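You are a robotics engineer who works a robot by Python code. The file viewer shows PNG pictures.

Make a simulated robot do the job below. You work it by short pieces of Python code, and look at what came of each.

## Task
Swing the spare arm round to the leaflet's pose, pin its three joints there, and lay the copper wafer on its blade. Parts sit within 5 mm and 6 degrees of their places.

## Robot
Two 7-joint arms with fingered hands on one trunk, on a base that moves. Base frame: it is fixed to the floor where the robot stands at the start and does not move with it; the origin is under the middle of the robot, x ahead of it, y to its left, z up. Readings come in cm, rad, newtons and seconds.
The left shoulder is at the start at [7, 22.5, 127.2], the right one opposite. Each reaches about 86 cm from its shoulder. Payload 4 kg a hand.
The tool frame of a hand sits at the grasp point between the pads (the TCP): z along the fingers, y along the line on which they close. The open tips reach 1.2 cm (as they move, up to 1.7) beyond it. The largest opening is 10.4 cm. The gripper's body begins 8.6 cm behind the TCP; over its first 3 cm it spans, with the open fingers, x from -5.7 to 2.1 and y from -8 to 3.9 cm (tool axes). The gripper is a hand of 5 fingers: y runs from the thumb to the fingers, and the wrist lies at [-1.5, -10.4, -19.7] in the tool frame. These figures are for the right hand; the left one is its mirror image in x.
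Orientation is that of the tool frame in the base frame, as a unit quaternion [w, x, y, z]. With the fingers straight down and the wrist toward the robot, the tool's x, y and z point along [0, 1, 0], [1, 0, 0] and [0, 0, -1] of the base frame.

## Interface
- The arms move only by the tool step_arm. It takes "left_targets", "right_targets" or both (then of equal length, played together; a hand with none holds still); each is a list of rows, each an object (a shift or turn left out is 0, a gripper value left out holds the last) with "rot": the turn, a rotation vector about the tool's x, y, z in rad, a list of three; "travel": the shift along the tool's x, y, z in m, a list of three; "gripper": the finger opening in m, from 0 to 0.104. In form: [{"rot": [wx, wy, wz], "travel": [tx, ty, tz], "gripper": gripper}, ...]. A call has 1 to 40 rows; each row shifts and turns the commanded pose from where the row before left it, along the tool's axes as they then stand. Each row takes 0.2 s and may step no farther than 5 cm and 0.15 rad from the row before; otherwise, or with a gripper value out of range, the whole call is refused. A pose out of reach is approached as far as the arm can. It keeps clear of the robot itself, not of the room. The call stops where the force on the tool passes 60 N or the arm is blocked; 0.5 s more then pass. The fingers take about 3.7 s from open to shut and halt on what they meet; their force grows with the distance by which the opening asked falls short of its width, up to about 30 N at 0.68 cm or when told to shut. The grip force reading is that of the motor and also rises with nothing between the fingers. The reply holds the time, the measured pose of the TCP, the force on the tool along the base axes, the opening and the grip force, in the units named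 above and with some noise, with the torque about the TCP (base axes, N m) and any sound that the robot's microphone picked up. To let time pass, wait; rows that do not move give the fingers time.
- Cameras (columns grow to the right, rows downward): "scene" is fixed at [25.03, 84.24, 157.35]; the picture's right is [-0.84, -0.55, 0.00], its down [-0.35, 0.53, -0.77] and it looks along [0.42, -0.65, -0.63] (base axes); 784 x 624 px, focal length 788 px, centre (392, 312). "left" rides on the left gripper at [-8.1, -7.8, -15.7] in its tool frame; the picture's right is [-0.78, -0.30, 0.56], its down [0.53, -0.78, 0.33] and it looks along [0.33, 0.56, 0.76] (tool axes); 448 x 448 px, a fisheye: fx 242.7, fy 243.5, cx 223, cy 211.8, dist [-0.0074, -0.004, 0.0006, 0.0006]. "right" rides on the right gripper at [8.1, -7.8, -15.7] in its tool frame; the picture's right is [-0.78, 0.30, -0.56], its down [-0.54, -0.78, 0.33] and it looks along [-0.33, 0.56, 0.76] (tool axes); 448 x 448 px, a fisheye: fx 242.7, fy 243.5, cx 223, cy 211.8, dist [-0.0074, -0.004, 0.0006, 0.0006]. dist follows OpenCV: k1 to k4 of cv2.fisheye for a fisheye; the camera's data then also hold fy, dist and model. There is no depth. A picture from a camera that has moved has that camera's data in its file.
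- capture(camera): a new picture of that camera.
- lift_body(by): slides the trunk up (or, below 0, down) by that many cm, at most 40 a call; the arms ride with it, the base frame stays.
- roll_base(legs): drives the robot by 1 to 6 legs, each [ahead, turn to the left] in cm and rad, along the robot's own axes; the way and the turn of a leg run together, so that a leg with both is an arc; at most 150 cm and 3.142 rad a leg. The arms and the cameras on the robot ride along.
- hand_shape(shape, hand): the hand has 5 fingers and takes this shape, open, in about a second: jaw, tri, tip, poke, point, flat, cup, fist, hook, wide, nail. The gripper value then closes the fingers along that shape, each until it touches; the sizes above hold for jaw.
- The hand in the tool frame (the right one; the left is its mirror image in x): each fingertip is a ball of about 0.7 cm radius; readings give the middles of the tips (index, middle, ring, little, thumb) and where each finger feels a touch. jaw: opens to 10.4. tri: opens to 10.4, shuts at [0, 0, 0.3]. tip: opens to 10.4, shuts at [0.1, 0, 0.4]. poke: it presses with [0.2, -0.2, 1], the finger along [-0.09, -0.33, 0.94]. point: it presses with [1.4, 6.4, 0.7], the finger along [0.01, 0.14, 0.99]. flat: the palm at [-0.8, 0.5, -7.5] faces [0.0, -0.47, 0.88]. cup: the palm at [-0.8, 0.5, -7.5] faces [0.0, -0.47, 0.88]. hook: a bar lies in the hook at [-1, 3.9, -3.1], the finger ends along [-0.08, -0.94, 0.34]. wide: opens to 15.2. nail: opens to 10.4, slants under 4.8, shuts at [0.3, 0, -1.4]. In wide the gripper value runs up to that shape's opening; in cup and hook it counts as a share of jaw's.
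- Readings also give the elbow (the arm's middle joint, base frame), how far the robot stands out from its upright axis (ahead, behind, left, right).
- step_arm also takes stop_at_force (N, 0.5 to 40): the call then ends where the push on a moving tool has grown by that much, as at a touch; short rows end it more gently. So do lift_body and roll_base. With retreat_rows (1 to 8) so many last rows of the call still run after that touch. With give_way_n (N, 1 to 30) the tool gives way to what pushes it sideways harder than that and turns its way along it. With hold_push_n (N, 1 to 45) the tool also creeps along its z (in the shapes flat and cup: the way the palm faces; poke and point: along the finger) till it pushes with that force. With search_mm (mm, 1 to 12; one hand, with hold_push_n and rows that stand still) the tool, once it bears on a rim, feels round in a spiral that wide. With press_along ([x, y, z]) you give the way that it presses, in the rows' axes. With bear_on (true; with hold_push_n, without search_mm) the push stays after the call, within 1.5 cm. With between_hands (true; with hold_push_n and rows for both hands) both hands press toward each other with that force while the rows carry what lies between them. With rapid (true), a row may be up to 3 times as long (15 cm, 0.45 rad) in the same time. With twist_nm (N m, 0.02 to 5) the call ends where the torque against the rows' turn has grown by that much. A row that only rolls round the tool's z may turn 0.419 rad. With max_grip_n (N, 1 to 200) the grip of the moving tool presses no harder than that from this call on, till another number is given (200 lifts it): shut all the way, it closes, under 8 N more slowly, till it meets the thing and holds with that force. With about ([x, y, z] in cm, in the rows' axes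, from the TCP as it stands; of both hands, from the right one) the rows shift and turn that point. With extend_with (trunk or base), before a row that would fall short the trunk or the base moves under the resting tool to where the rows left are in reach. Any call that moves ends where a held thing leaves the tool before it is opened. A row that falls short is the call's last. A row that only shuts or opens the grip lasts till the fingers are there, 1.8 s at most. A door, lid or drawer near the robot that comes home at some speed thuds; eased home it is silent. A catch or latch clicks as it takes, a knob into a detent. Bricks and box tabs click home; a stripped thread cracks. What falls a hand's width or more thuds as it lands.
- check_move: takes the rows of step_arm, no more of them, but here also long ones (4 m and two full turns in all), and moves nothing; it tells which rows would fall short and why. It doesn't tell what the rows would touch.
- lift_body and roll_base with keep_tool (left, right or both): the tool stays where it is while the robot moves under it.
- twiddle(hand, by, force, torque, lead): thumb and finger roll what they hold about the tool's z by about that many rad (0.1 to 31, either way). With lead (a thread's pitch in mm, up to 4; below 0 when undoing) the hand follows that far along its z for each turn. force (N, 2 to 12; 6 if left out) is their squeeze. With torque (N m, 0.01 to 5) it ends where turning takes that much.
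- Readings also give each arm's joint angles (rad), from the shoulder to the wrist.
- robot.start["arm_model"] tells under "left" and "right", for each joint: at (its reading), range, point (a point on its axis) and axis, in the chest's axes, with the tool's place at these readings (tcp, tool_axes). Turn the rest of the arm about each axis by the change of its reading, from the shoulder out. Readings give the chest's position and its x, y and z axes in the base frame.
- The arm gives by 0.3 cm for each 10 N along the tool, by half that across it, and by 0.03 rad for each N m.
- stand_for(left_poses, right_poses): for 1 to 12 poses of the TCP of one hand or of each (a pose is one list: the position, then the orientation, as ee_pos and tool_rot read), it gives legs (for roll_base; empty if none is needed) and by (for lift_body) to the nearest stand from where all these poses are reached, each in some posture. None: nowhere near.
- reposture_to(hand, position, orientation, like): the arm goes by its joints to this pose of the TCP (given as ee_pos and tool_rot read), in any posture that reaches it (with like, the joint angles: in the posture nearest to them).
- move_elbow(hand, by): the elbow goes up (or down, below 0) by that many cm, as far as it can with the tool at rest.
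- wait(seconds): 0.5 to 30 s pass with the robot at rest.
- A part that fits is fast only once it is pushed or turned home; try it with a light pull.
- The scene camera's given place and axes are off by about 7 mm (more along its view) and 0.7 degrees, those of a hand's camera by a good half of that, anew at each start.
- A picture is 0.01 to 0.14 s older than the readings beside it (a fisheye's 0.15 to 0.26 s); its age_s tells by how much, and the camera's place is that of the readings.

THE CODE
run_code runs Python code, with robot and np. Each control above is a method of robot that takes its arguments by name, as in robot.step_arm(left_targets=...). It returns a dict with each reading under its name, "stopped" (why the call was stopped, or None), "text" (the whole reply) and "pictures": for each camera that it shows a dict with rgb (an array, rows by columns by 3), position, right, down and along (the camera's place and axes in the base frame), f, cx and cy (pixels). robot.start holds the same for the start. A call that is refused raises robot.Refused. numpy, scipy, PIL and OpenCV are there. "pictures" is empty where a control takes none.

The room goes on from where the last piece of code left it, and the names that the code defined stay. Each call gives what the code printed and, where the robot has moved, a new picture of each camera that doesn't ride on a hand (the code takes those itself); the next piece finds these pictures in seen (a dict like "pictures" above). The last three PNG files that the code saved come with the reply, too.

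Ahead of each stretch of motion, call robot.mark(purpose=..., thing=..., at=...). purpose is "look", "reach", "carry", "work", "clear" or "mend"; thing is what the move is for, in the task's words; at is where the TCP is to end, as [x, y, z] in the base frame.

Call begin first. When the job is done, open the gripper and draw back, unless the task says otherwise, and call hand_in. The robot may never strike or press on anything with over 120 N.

Request:
begin()

```text
The code runs in /workdir/runs/start0.
time: 0.0
left_ee_pos: [29.24, 42.26, 122.24]
left_tool_rot: [0.0, 0.707, 0.707, 0.0]
left_wrist_force: [-0.9, -0.8, -0.1]
left_torque: [0.0, 0.0, -0.04]
left_width: 10.36
left_grip_force: 0.1
left_shape: jaw
left_fingertips: [[-0.63, 5.81, 0.23], [1.13, 5.91, 0.46], [2.8, 6.01, -0.02], [4.28, 5.68, -1.91], [-0.03, -6.02, 0.19]]
left_joint angles: [1.246, 2.239, -0.803, 2.351, 1.92, -1.147, 0.262]
left_elbow: [-10.91, 49.54, 134.63]
right_ee_pos: [43.94, 3.12, 122.39]
right_tool_rot: [0.0, 0.707, 0.707, 0.0]
right_wrist_force: [-0.1, 0.8, 0.4]
right_torque: [0.0, -0.02, 0.01]
right_width: 10.38
right_grip_force: 0.0
right_shape: jaw
right_fingertips: [[0.6, 5.78, 0.35], [-1.17, 5.88, 0.38], [-2.72, 5.9, 0.04], [-4.3, 5.73, -1.87], [0.01, -5.89, 0.22]]
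right_joint angles: [1.981, 0.269, -1.471, 1.969, -1.768, 1.691, -1.464]
right_elbow: [36.66, -29.4, 140.21]
trunk travel left (down, up): [-76.7, 17.3]
robot x, y, heading: [0.02, -0.13, 0.002]
stands out: [51.6, 27.0, 56.6, 35.1]
chest position: [-0.04, 0.08, 127.16]
chest axes: [[1.0, 0.0, -0.0001], [0.0, 1.0, -0.0002], [0.0001, 0.0002, 1.0]]
at 0 s; pictures: scene
```

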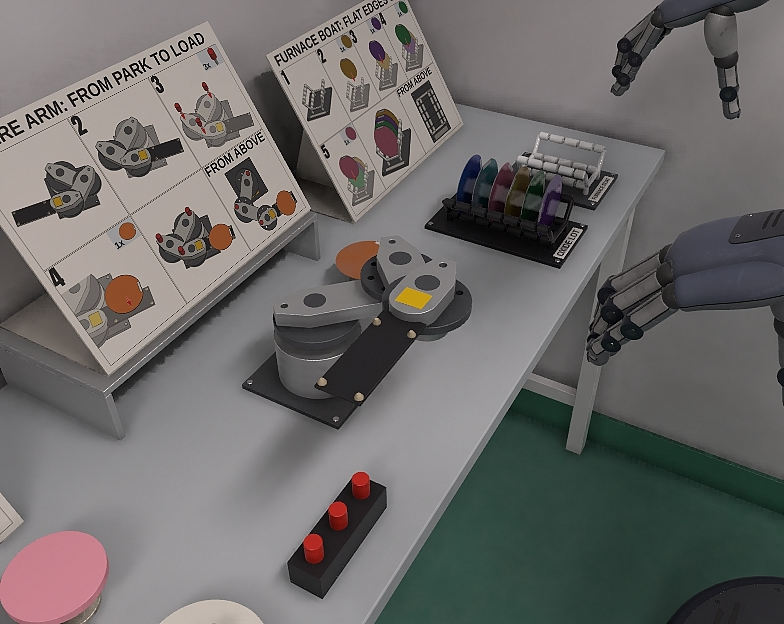

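```python
from PIL import Image
import json
print({k:(v if k not in ('pictures',) else '...') for k,v in robot.start.items() if k!='text'})
P={}
for c in ['scene','left','right']:
    r=robot.capture(camera=c)
    p=r['pictures'][c]
    P[c]=p
    print(c,{k:v for k,v in p.items() if k!='rgb'})
    Image.fromarray(p['rgb']).save(f'{c}0.png')
im=Image.fromarray(P['scene']['rgb'])
im.crop((0,20,320,380)).resize((1280,1440),Image.LANCZOS).save('leaf.png')
```

```text
{'stopped': None, 'time': 0.0, 'left_ee_pos': [29.24, 42.26, 122.24], 'left_tool_rot': [0.0, 0.707, 0.707, 0.0], 'left_wrist_force': [-0.9, -0.8, -0.1], 'left_torque': [0.0, 0.0, -0.04], 'left_width': 10.36, 'left_grip_force': 0.1, 'left_shape': 'jaw', 'left_fingertips': [[-0.63, 5.81, 0.23], [1.13, 5.91, 0.46], [2.8, 6.01, -0.02], [4.28, 5.68, -1.91], [-0.03, -6.02, 0.19]], 'left_joint angles': [1.246, 2.239, -0.803, 2.351, 1.92, -1.147, 0.262], 'left_elbow': [-10.91, 49.54, 134.63], 'right_ee_pos': [43.94, 3.12, 122.39], 'right_tool_rot': [0.0, 0.707, 0.707, 0.0], 'right_wrist_force': [-0.1, 0.8, 0.4], 'right_torque': [0.0, -0.02, 0.01], 'right_width': 10.38, 'right_grip_force': 0.0, 'right_shape': 'jaw', 'right_fingertips': [[0.6, 5.78, 0.35], [-1.17, 5.88, 0.38], [-2.72, 5.9, 0.04], [-4.3, 5.73, -1.87], [0.01, -5.89, 0.22]], 'right_joint angles': [1.981, 0.269, -1.471, 1.969, -1.768, 1.691, -1.464], 'right_elbow': [36.66, -29.4, 140.21], 'trunk travel left (down, up)': [-76.7, 17.3], 'robot x, y, heading': [0.02, -0.13, 0.002], 'stands out': [51.6, 27.0, 56.6, 35.1], 'chest position': [-0.04, 0.08, 127.16], 'chest axes': [[1.0, 0.0, -0.0001], [0.0, 1.0, -0.0002], [0.0001, 0.0002, 1.0]], 'pictures': '...', 'arm_model': {'left': {'at': [1.24564, 2.23856, -0.8025, 2.35026, 1.91951, -1.14651, 0.2611], 'range':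 [[-1.15192, 2.96706], [-0.40143, 2.56563], [-2.56563, 2.56563], [0.03491, 2.51327], [-2.86234, 2.86234], [-2.00713, 2.00713], [-3.00197, 3.00197]], 'point': [[6.98, 15.48, 0.01], [6.98, 22.48, 0.01], [1.18, 30.25, 1.97], [-10.87, 49.28, 7.5], [-1.2, 48.69, 10.45], [18.84, 43.73, 14.69], [22.15, 43.73, 10.29]], 'axis': [[0.0, -1.0, -0.0002], [0.3193, -0.0002, 0.9477], [0.5868, -0.7852, -0.1979], [0.2874, 0.4305, -0.8556], [-0.9509, 0.2352, -0.2011], [-0.2059, -0.9661, -0.1559], [-0.602, -0.0006, 0.7985]], 'slides': [False, False, False, False, False, False, False], 'tcp': [29.29, 42.24, -5.04], 'tool_axes': [[-0.0002, 1.0, 0.0006], [1.0, 0.0002, 0.0002], [0.0002, 0.0006, -1.0]]}, 'right': {'at': [1.98008, 0.26791, -1.47061, 1.96838, -1.76784, 1.69105, -1.46485], 'range': [[-1.15192, 2.96706], [-0.40143, 2.56563], [-2.56563, 2.56563], [0.03491, 2.51327], [-2.86234, 2.86234], [-2.00713, 2.00713], [-3.00197, 3.00197]], 'point': [[6.98, -15.52, 0.0], [6.98, -22.52, 0.0], [15.74, -25.14, 3.8], [36.58, -29.34, 13.06], [36.82, -19.3, 14.25], [33.52, 1.51, 14.94], [36.83, 1.52, 10.55]], 'axis': [[0.0, -1.0, -0.0002], [0.3981, 0.0002, -0.9173], [0.8846, -0.2648, 0.3839], [-0.4204, -0.0965, 0.9022], [-0.1564, 0.9872, 0.0328], [-0.7941, -0.1059, -0.5985], [0.6018, 0.0002, -0.7986]], 'slides': [False, False, False, False, False, False, False], 'tcp': [43.97, 3.02, -4.78], 'tool_axes': [[-0.0002, 1.0, 0.0001], [1.0, 0.0002, 0.0], [0.0, 0.0001, -1.0]]}}}
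scene {'position': array([ 25.03,  84.24, 157.35]), 'right': array([-0.8374, -0.5466,  0.    ]), 'down': array([-0.3462,  0.5303, -0.7739]), 'along': array([ 0.423 , -0.648 , -0.6333]), 'f': 788.0, 'cx': 392.0, 'cy': 312.0, 'age_s': 0.02}
left {'position': array([ 21.6 ,  34.14, 137.95]), 'right': array([-0.2976, -0.7753, -0.557 ]), 'down': array([-0.7762,  0.5362, -0.3316]), 'along': array([ 0.5558,  0.3338, -0.7614]), 'f': 242.7, 'cx': 223.0, 'cy': 211.8, 'fy': 243.5, 'dist': array([-0.0074, -0.004 ,  0.0006,  0.0006]), 'model': 'fisheye', 'age_s': 0.173}
right {'position': array([ 36.18,  11.19, 138.23]), 'right': array([ 0.2978, -0.7756,  0.5567]), 'down': array([-0.7762, -0.5362, -0.3318]), 'along': array([ 0.5558, -0.3333, -0.7616]), 'f': 242.7, 'cx': 223.0, 'cy': 211.8, 'fy': 243.5, 'dist': array([-0.0074, -0.004 ,  0.0006,  0.0006]), 'model': 'fisheye', 'age_s': 0.233}
at 0 s; pictures: left0.png, right0.png, leaf.png
```

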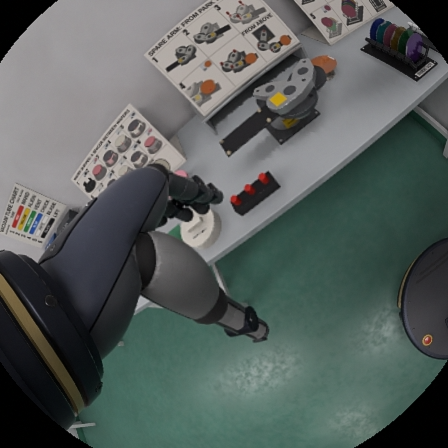

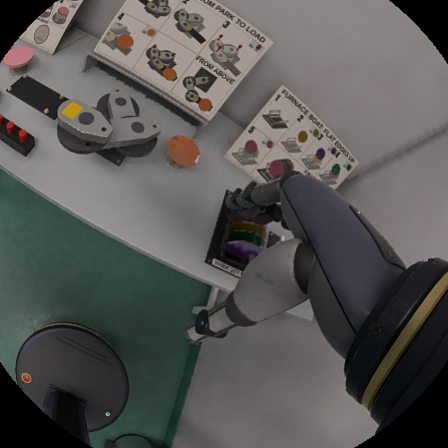

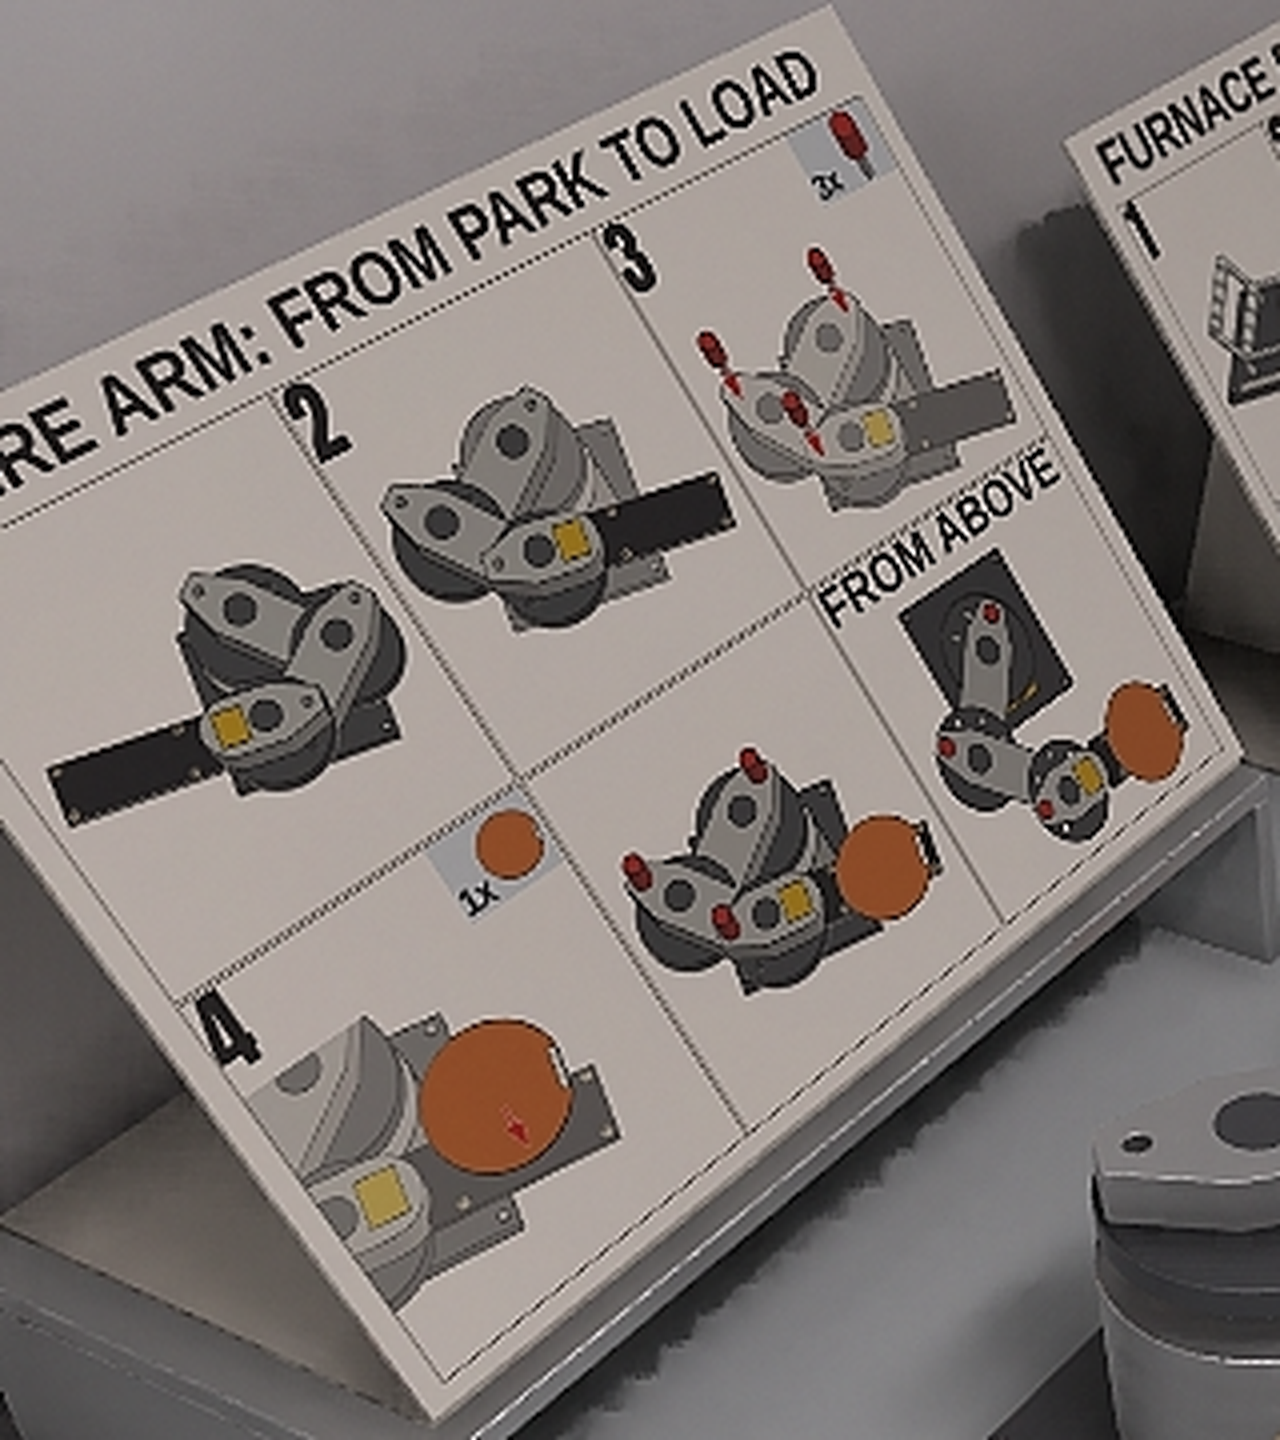

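```python
import cv2
def avg(cam,n=8):
    acc=0
    for i in range(n):
        p=robot.capture(camera=cam)['pictures'][cam]
        acc=acc+p['rgb'].astype(float)
    p=dict(p); p['rgb']=np.clip(acc/n,0,255).round().astype(np.uint8)
    return p
S0=avg('scene');L0=avg('left');R0=avg('right')
def crop(p,box,s,name,grid=None,gain=1.0,gamma=1.0):
    a=p['rgb'] if isinstance(p,dict) else p
    x0,y0,x1,y1=box
    b=a[y0:y1,x0:x1].astype(np.float32)
    b=255*np.clip(gain*(b/255)**gamma,0,1)
    b=cv2.resize(b,None,fx=s,fy=s,interpolation=cv2.INTER_CUBIC)
    b=np.ascontiguousarray(np.clip(b,0,255).astype(np.uint8))
    if grid:
        for x in range((x0//grid+1)*grid,x1,grid):
            X=int((x-x0+0.5)*s); cv2.line(b,(X,0),(X,8),(0,255,0),1); cv2.putText(b,str(x),(X-12,20),0,0.4,(0,255,0),1)
            for y in range((y0//grid+1)*grid,y1,grid):
                Y=int((y-y0+0.5)*s); cv2.circle(b,(X,Y),1,(0,255,255),-1)
        for y in range((y0//grid+1)*grid,y1,grid):
            Y=int((y-y0+0.5)*s); cv2.line(b,(0,Y),(8,Y),(0,255,0),1); cv2.putText(b,str(y),(10,Y+4),0,0.4,(0,255,0),1)
    Image.fromarray(b).save(name)
    return b
crop(S0,(230,220,490,440),5,'a.png',20,gamma=0.7)
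crop(R0,(0,50,220,200),6,'b.png',20,gamma=0.7)
crop(L0,(200,40,360,220),7,'c.png',20,gamma=0.7);
```

```text
at 0 s; pictures: a.png, b.png, c.png
```

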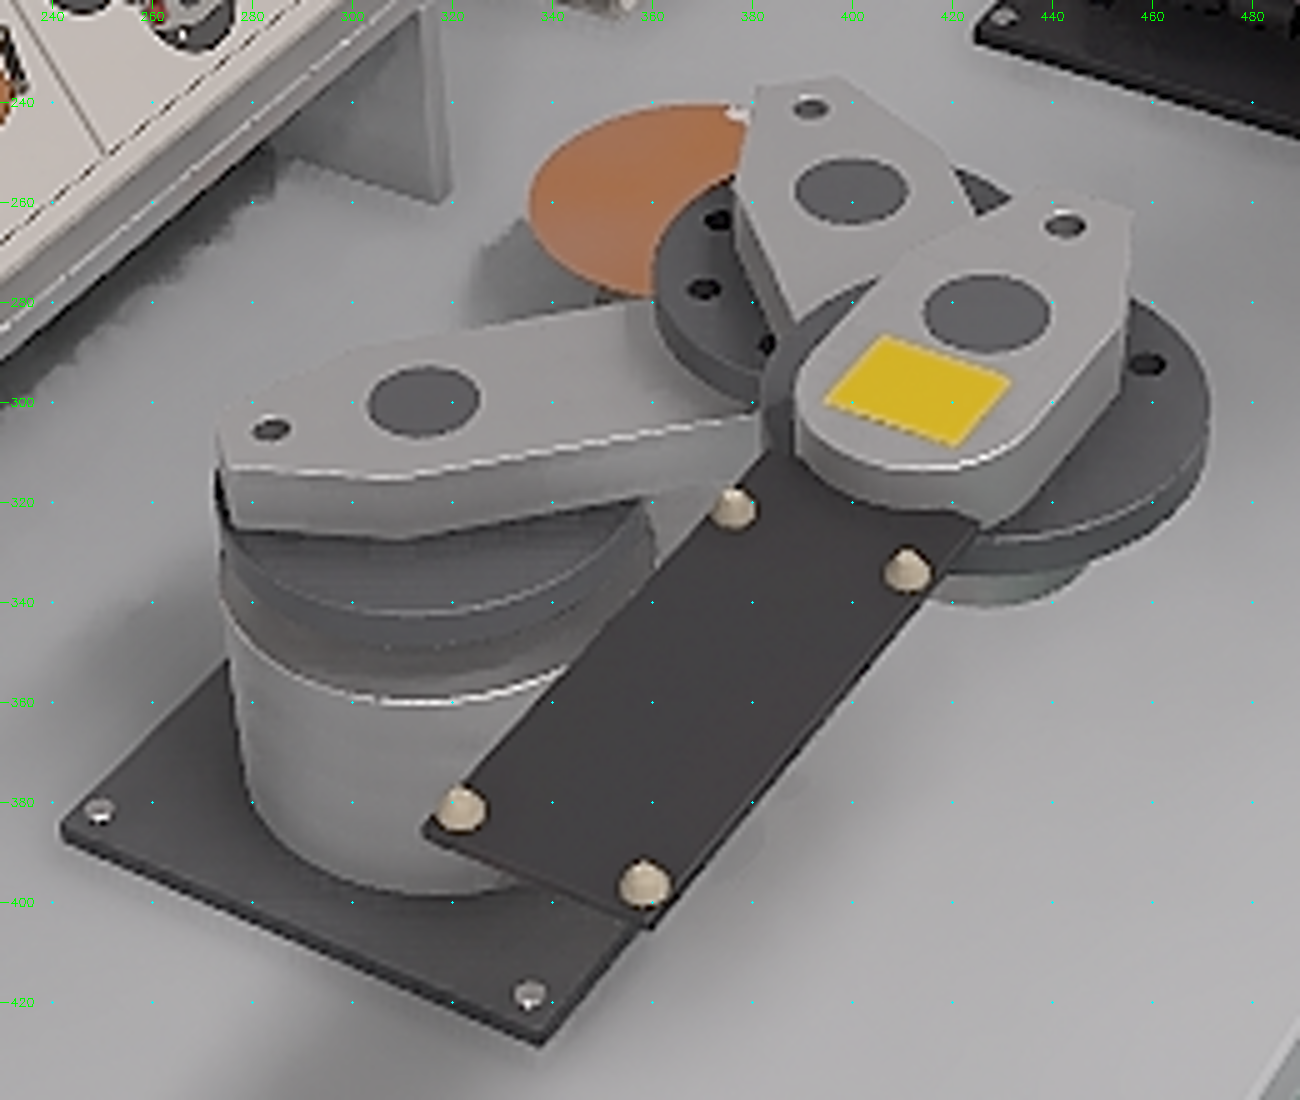

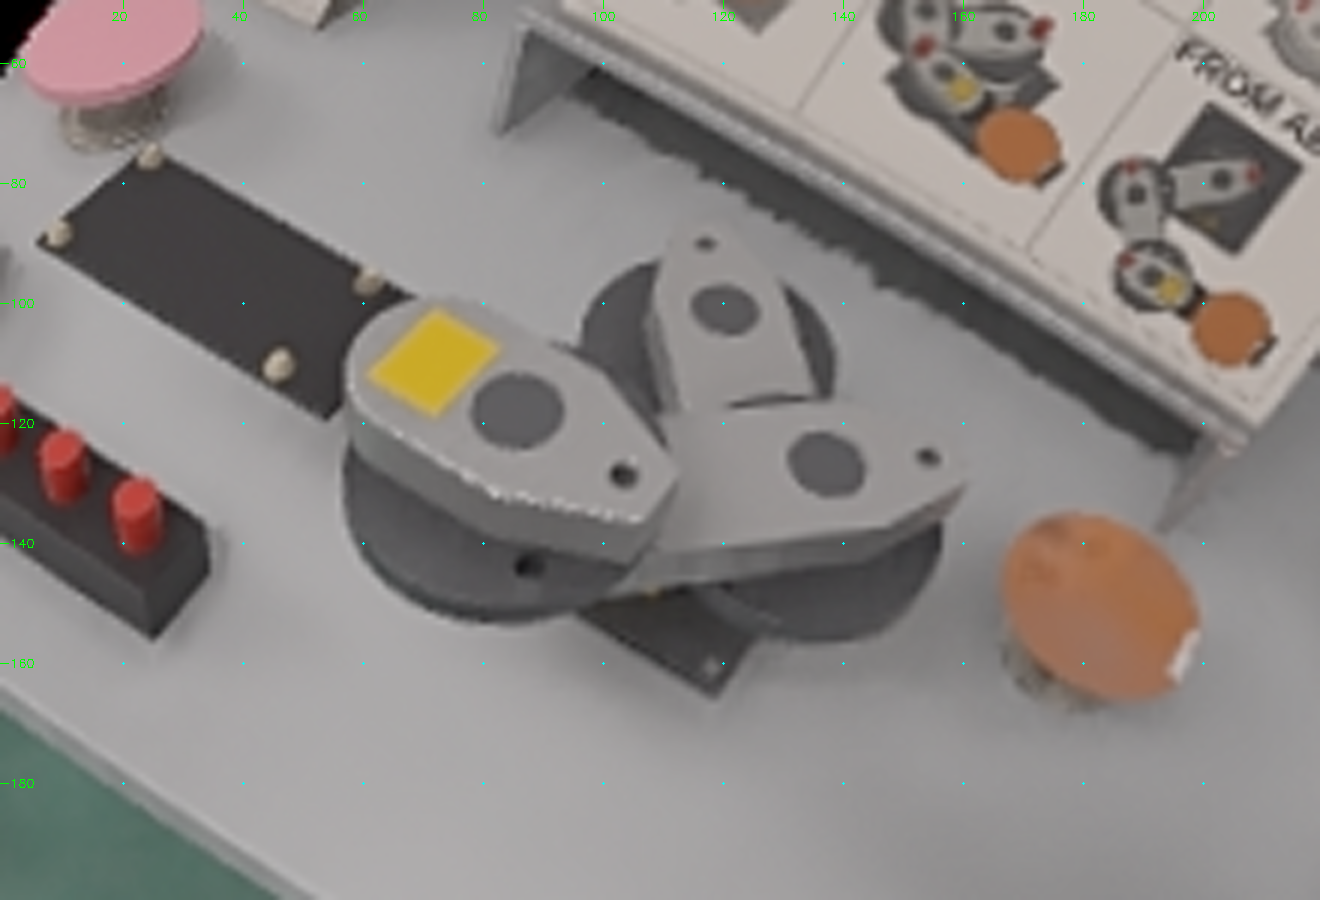

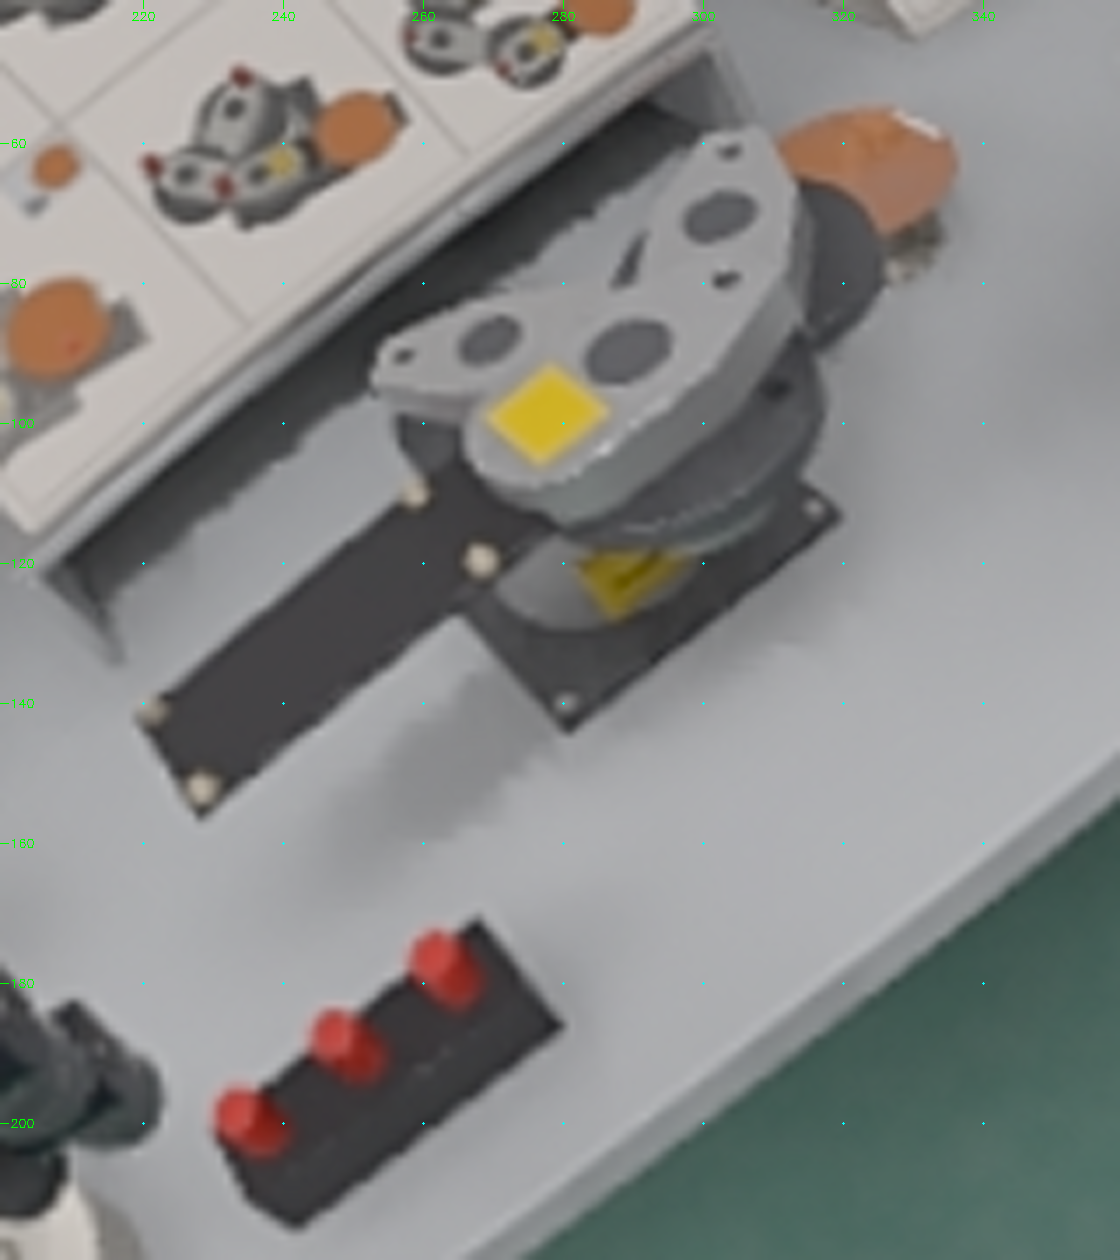

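```python
from scipy.spatial.transform import Rotation as Rot
from scipy.optimize import least_squares
def camR(p):
    M=np.array([p['right'],p['down'],p['along']],float).T
    u,s,vt=np.linalg.svd(M); return u@vt
def proj(p,X):
    X=np.atleast_2d(np.array(X,float)); Y=(X-np.array(p['position']))@camR(p)
    if 'dist' in p:
        r=np.hypot(Y[:,0],Y[:,1]); th=np.arctan2(r,Y[:,2]); k=p['dist']
        td=th*(1+k[0]*th**2+k[1]*th**4+k[2]*th**6+k[3]*th**8)
        s=td/np.maximum(r,1e-9)
        return np.c_[p['f']*Y[:,0]*s+p['cx'],p['fy']*Y[:,1]*s+p['cy']]
    return np.c_[p['f']*Y[:,0]/Y[:,2]+p['cx'],p['f']*Y[:,1]/Y[:,2]+p['cy']]
def ray(p,uv):
    uv=np.atleast_2d(np.array(uv,float))
    if 'dist' in p:
        x=(uv[:,0]-p['cx'])/p['f'];y=(uv[:,1]-p['cy'])/p['fy'];td=np.hypot(x,y);th=td.copy();k=p['dist']
        for i in range(20): th=td/(1+k[0]*th**2+k[1]*th**4+k[2]*th**6+k[3]*th**8)
        s=np.sin(th)/np.maximum(td,1e-9); d=np.c_[x*s,y*s,np.cos(th)]
    else:
        d=np.c_[(uv[:,0]-p['cx'])/p['f'],(uv[:,1]-p['cy'])/p['f'],np.ones(len(uv))]
    d=d@camR(p).T
    return d/np.linalg.norm(d,axis=1)[:,None]
def onz(p,uv,z):
    d=ray(p,uv);o=np.array(p['position']);return o+d*((z-o[2])/d[:,2])[:,None]
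def tri(obs):
    A=0;b=0
    for p,uv in obs:
        d=ray(p,uv)[0];M=np.eye(3)-np.outer(d,d);A=A+M;b=b+M@np.array(p['position'])
    X=np.linalg.solve(A,b)
    return X,[ (proj(p,X)[0]-uv).round(1) for p,uv in obs]
def cv(box,s): return lambda x,y:(box[0]+(x+0.5)/s-0.5,box[1]+(y+0.5)/s-0.5)
a=cv((230,220),5);b=cv((0,50),6);c=cv((200,40),7)
OBS0={
'J1':dict(S=a(424,402),R=b(725,309),L=c(490,340)),
'H1':dict(S=a(271,429),R=b(705,243),L=c(402,356)),
'J2':dict(S=a(851,191),R=b(827,464),L=c(720,216)),
'H2':dict(S=a(811,108),R=b(928,457),L=c(729,151)),
'J3':dict(S=a(986,313),R=b(518,411),L=c(628,351)),
'H3':dict(S=a(1065,225),R=b(624,474),L=c(726,279)),
'Y1':dict(S=a(884,335),R=b(437,308),L=c(551,364)),
'Y2':dict(S=a(1012,381),R=b(501,348),L=c(611,410)),
'Y3':dict(S=a(955,447),R=b(436,417),L=c(541,467)),
'Y4':dict(S=a(823,401),R=b(367,373),L=c(485,417)),
'B1':dict(S=a(423,826),L=c(135,718)),
'B2':dict(S=a(650,921),R=b(36,241),L=c(200,820)),
'C1':dict(S=a(462,808),R=b(149,156),L=c(151,710)),
'C2':dict(S=a(645,884),R=b(58,233),L=c(202,789)),
'C3':dict(S=a(733,509),R=b(368,280),L=c(414,492)),
'C4':dict(S=a(907,571),R=b(279,365),L=c(481,560)),
'SC1':dict(S=a(530,994),L=c(567,703)),
'SC2':dict(R=b(711,664),L=c(815,508)),
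'PC1':dict(S=a(540,1036),L=c(568,731)),
'P1':dict(S=(361,479),R=b(137,495),L=c(434,953)),
'P2':dict(S=(338,509),R=b(62,448),L=c(333,1031)),
'P3':dict(S=(313.5,542),L=c(237,1110)),
'TAG':dict(R=b(1185,657),L=c(917,122)),
}
C0=dict(S=S0,L=L0,R=R0)
for k,o in OBS0.items():
    X,e=tri([(C0[c_],uv) for c_,uv in o.items()]);print(k,X.round(2),e)
# leaflet
crop(S0,(180,130,330,260),9,'a.png',20)
crop(R0,(80,0,290,140),6,'b.png',20)
crop(L0,(135,0,320,130),7,'c.png',20);
```

```text
J1 [74.18 26.51 98.29] [array([-1.5, -3.8]), array([-0.3, -0. ]), array([0.9, 1.5])]
H1 [76.6  29.37 98.27] [array([-1.5, -3.6]), array([-0.3, -0.4]), array([1.1, 1.5])]
J2 [ 67.09  18.41 102.48] [array([-1.5, -3.8]), array([-0.5,  0.1]), array([0.8, 1.6])]
H2 [ 69.8   16.03 102.54] [array([-1.4, -3.7]), array([-0.6,  0. ]), array([0.9, 1.4])]
J3 [ 59.15  25.44 106.44] [array([-1.6, -3.6]), array([-0.4, -0.2]), array([1.1, 1.8])]
H3 [ 59.34  21.76 106.48] [array([-1.6, -3.6]), array([-0.5,  0.1]), array([0.9, 1.7])]
Y1 [ 59.36  28.39 107.78] [array([ 2.7, -4.7]), array([2.1, 1.9]), array([-3. ,  3.1])]
Y2 [ 58.52  26.85 106.48] [array([-8.7, -8.9]), array([-6.2,  8.1]), array([-0.6, -1.5])]
Y3 [ 58.53  28.54 104.95] [array([-6. , -2.5]), array([-3.3, -2.5]), array([5.6, 0.2])]
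Y4 [ 59.21  30.15 106.54] [array([6.9, 0.7]), array([ 5.1, -8.4]), array([2.3, 5.1])]
B1 [ 60.45  43.65 105.3 ] [array([-1.5, -3.8]), array([0.6, 1.7])]
B2 [ 55.5   43.24 105.  ] [array([-1.3, -2.6]), array([ 0. , -0.7]), array([1. , 1.5])]
C1 [ 60.05  42.95 105.35] [array([-1.5, -3.4]), array([ 0. , -0.8]), array([1.3, 1.8])]
C2 [ 56.03  42.68 105.28] [array([-1.6, -3.2]), array([ 0. , -0.9]), array([1.4, 1.9])]
C3 [ 60.72  32.84 105.42] [array([-1.5, -3.8]), array([-0.1, -0.4]), array([1.1, 1.9])]
C4 [ 56.68  32.56 105.39] [array([-1.8, -3.5]), array([-0.2, -0.4]), array([1.2, 1.9])]
SC1 [67.13 32.64 87.  ] [array([-1.6, -3.6]), array([0.5, 1.6])]
SC2 [68.01 19.5  87.65] [array([ 0. , -0.3]), array([0.2, 0.1])]
PC1 [66.4  33.25 86.47] [array([-1.6, -3.4]), array([0.5, 1.6])]
P1 [57.18 41.53 91.55] [array([-3. , -4.2]), array([-0.4,  0.1]), array([0.9, 1.7])]
P2 [56.89 45.96 91.54] [array([-2.7, -3.8]), array([-0.2, -0.4]), array([1.2, 1.7])]
P3 [56.46 50.48 91.7 ] [array([-2.3, -3.9]), array([0.6, 1.7])]
TAG [79.73  3.15 91.56] [array([ 0.1, -0.8]), array([0.6, 0.3])]
at 0 s; pictures: a.png, b.png, c.png
```

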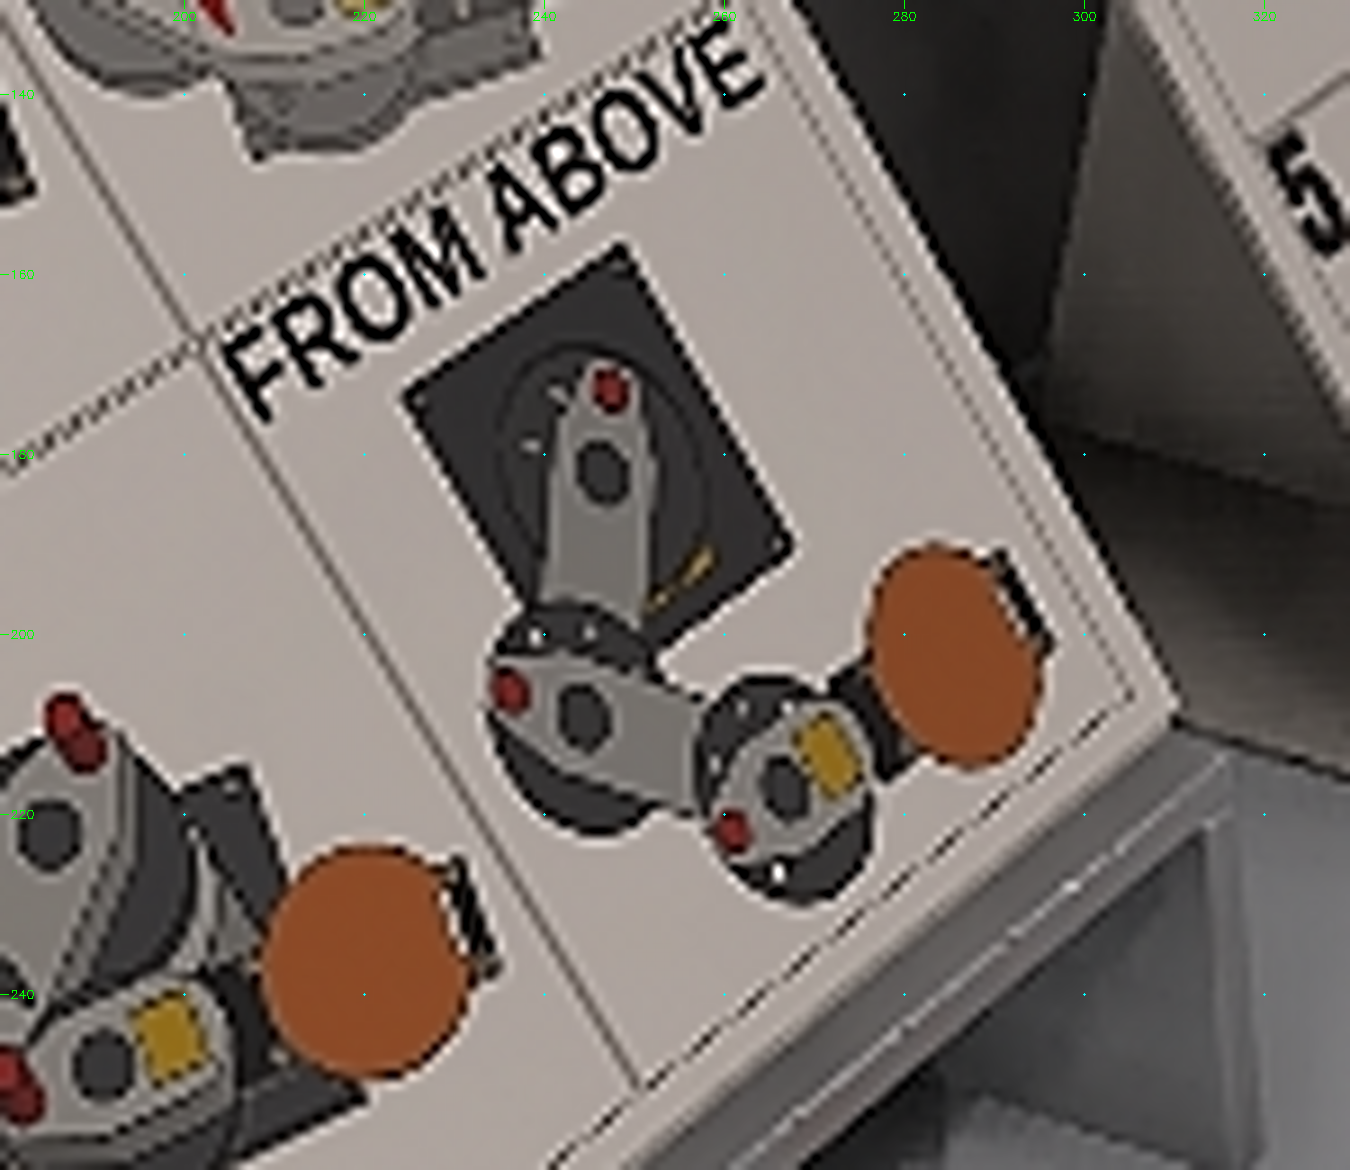

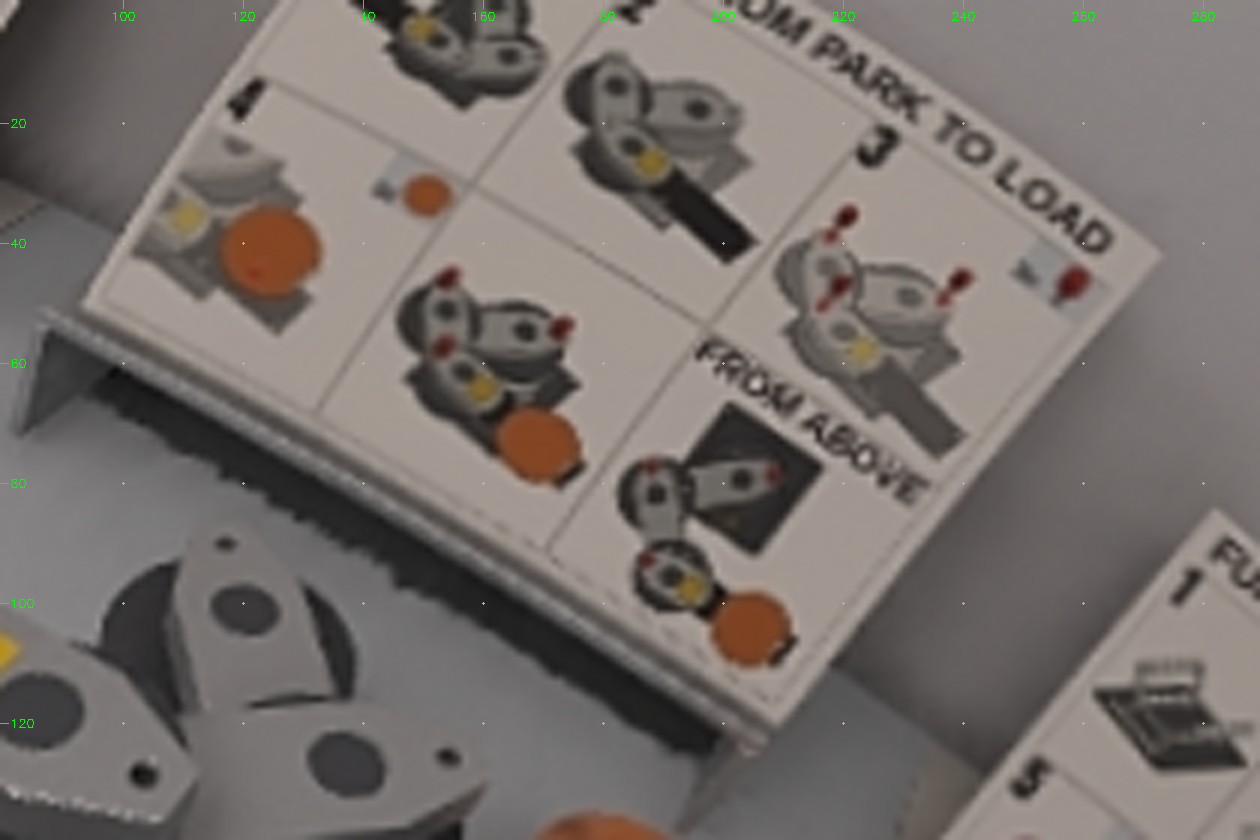

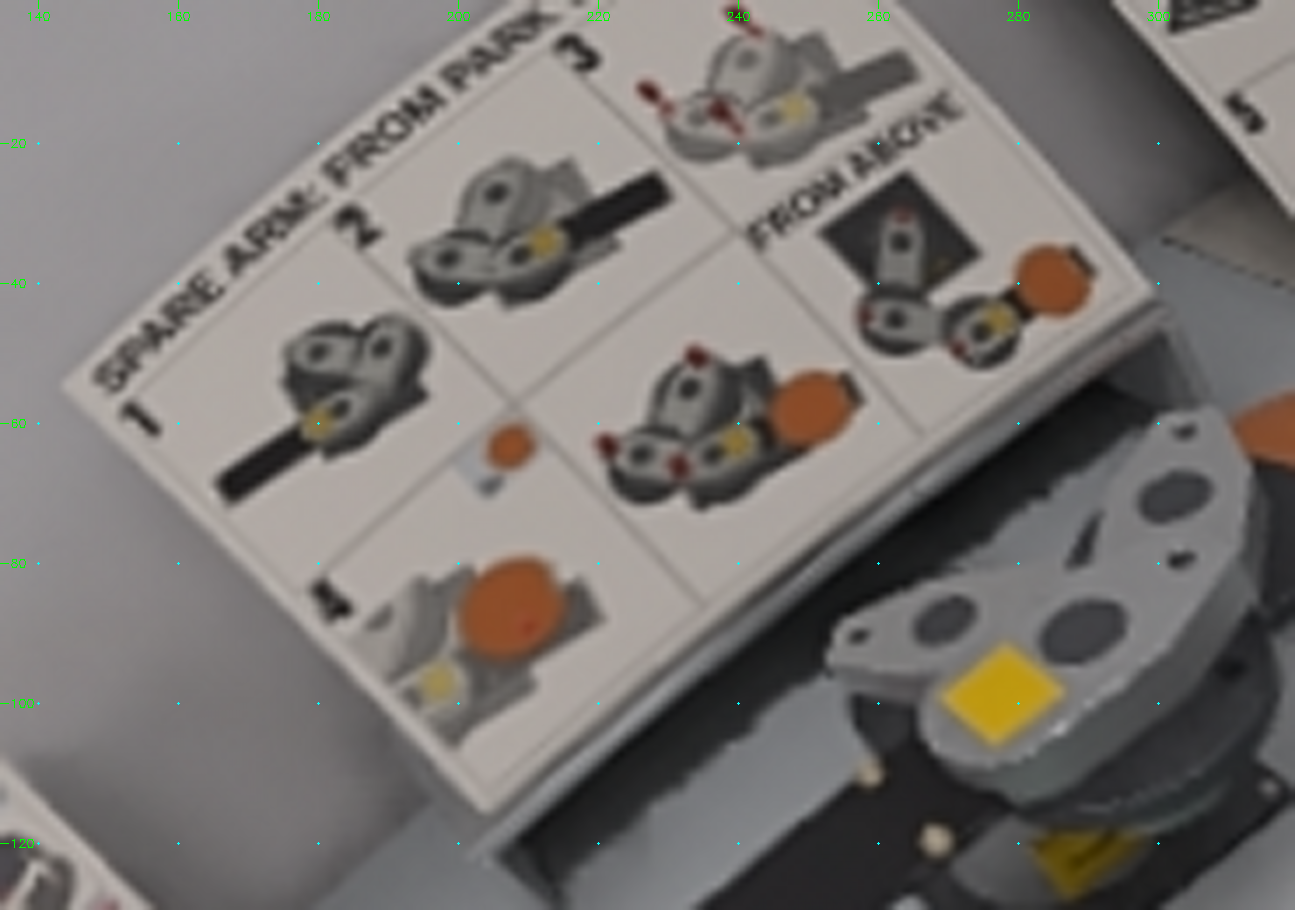

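```python
# fix yellow correspondences
OBS0['Y1']=dict(S=a(884,335),R=b(501,348),L=c(551,364))
OBS0['Y2']=dict(S=a(1012,381),R=b(436,417),L=c(611,410))
OBS0['Y3']=dict(S=a(955,447),R=b(367,373),L=c(541,467))
OBS0['Y4']=dict(S=a(823,401),R=b(437,308),L=c(485,417))
a2=cv((180,130),9);b2=cv((80,0),6);c2=cv((135,0),7);a3=cv((0,20),4)
OBS0.update({
'g1':dict(S=a2(200,346),R=b2(707,326),L=c2(738,234)),
'g2':dict(S=a2(641,1089),R=b2(548,548),L=c2(921,435)),
'g3':dict(S=a3(519,780),R=b2(469,187),L=c2(516,405)),
'g4':dict(S=a3(749,1134),R=b2(316,413),L=c2(704,606)),
'g5':dict(S=a2(1178,712),R=b2(776,725),L=c2(1154,294)),
'g6':dict(S=a3(433,1421),R=b2(81,303),L=c2(486,813)),
'g7':dict(S=a3(832,4),R=b2(1163,256)),
'g8':dict(S=a2(604,472),R=b2(741,479),L=c2(901,242)),
'g9':dict(S=a2(585,717),R=b2(656,494),L=c2(895,319)),
'g10':dict(S=a3(511,441),R=b2(696,108),L=c2(496,194)),
'g11':dict(S=a3(442,522),R=b2(617,86),L=c2(450,258)),
'g12':dict(S=a3(339,634),R=b2(508,55),L=c2(381,347)),
})
def adj(p,x):
    q=dict(p);R=Rot.from_rotvec(x[3:6]).as_matrix()@camR(p)
    q['position']=np.array(p['position'])+x[:3];q['right'],q['down'],q['along']=R.T
    return q
keys=list(OBS0)
X0=np.array([tri([(C0[c_],uv) for c_,uv in OBS0[k].items()])[0] for k in keys])
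def res(x):
    C={n:adj(C0[n],x[6*i:6*i+6]) for i,n in enumerate('SLR')}
    X=dict(zip(keys,x[18:].reshape(-1,3)));r=[]
    for k in keys:
        for n,uv in OBS0[k].items(): r+=list((proj(C[n],X[k])[0]-uv)/0.35)
    r+=list(x[0:3]/0.6)+list(x[3:6]/0.008)+list(x[6:9]/0.3)+list(x[9:12]/0.005)+list(x[12:15]/0.3)+list(x[15:18]/0.005)
    for g in (['J1','H1'],['J2','H2'],['J3','H3','Y1','Y2','Y3','Y4'],['C1','C2','C3','C4'],['P1','P2','P3'],['SC1','SC2']):
        z=np.array([X[k][2] for k in g]);r+=list((z-z.mean())/0.03)
    return np.array(r)
sol=least_squares(res,np.r_[np.zeros(18),X0.ravel()],loss='soft_l1')
print(sol.x[:18].reshape(3,6).round(3),sol.cost)
CA={n:adj(C0[n],sol.x[6*i:6*i+6]) for i,n in enumerate('SLR')}
XA=dict(zip(keys,sol.x[18:].reshape(-1,3)))
for k in keys: print(k,XA[k].round(2))
G=np.array([XA[k] for k in keys if k[0]=='g']);m=G.mean(0);u,s,vt=np.linalg.svd(G-m);n=vt[2]*np.sign(vt[2][2]);print(n,s)
ex=np.cross([0,0,1],n);ex/=np.linalg.norm(ex);ey=np.cross(ex,n);print(ex,ey)
def rect(p,o,ex,ey,w,h,ppc):
    U,V=np.meshgrid(np.arange(int(w*ppc))/ppc,np.arange(int(h*ppc))/ppc)
    X=o+U.reshape(-1,1)*ex+V.reshape(-1,1)*ey
    uv=proj(p,X).astype(np.float32)
    return cv2.remap(p['rgb'],uv[:,0].reshape(U.shape),uv[:,1].reshape(U.shape),cv2.INTER_CUBIC)
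Image.fromarray(rect(CA['S'],XA['g1']-ex*1-ey*1,ex,ey,15,15,80)).save('a.png')
Image.fromarray(rect(CA['S'],XA['g1']-ex*27-ey*17,ex,ey,42,32,35)).save('b.png')
```

```text
[[-0.282 -0.287 -0.119  0.    -0.008  0.009]
 [-0.016  0.216 -0.256 -0.001  0.002 -0.   ]
 [ 0.083 -0.119  0.336  0.002  0.003 -0.003]] 18.63707002697941
J1 [74.89 26.53 97.86]
H1 [77.33 29.42 97.86]
J2 [ 67.8   18.34 102.03]
H2 [ 70.6   15.89 102.03]
J3 [ 59.63  25.49 106.16]
H3 [ 59.87  21.76 106.16]
Y1 [ 61.04  27.38 106.18]
Y2 [ 57.94  27.17 106.15]
Y3 [ 57.76  29.75 106.16]
Y4 [ 60.91  29.94 106.16]
B1 [ 60.82  43.74 105.04]
B2 [ 55.8   43.36 104.95]
C1 [ 60.37  43.1  105.22]
C2 [ 56.3   42.83 105.22]
C3 [ 61.12  32.97 105.21]
C4 [ 57.04  32.68 105.22]
SC1 [67.83 32.62 86.48]
SC2 [68.76 19.51 86.49]
PC1 [67.13 33.21 85.92]
P1 [57.42 41.68 91.43]
P2 [57.13 46.1  91.43]
P3 [56.78 50.55 91.43]
TAG [80.82  2.69 90.34]
g1 [ 97.79  20.54 106.35]
g2 [91.4  20.03 95.21]
g3 [ 96.99  33.75 106.28]
g4 [90.46 33.25 95.1 ]
g5 [91.97  6.04 94.49]
g6 [89.17 47.34 94.39]
g7 [106.9    6.96 120.17]
g8 [ 95.74  14.74 102.08]
g9 [94.12 17.44 99.61]
g10 [101.73  27.74 113.74]
g11 [101.    31.36 112.78]
g12 [ 99.84  36.49 111.75]
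[-0.86220854 -0.05746247  0.50328371] [42.22977916 33.27644232  0.18219488]
[ 0.06649816 -0.99778655  0.        ] [-0.50216971 -0.03346744 -0.86412124]
at 0 s; pictures: a.png, b.png
```

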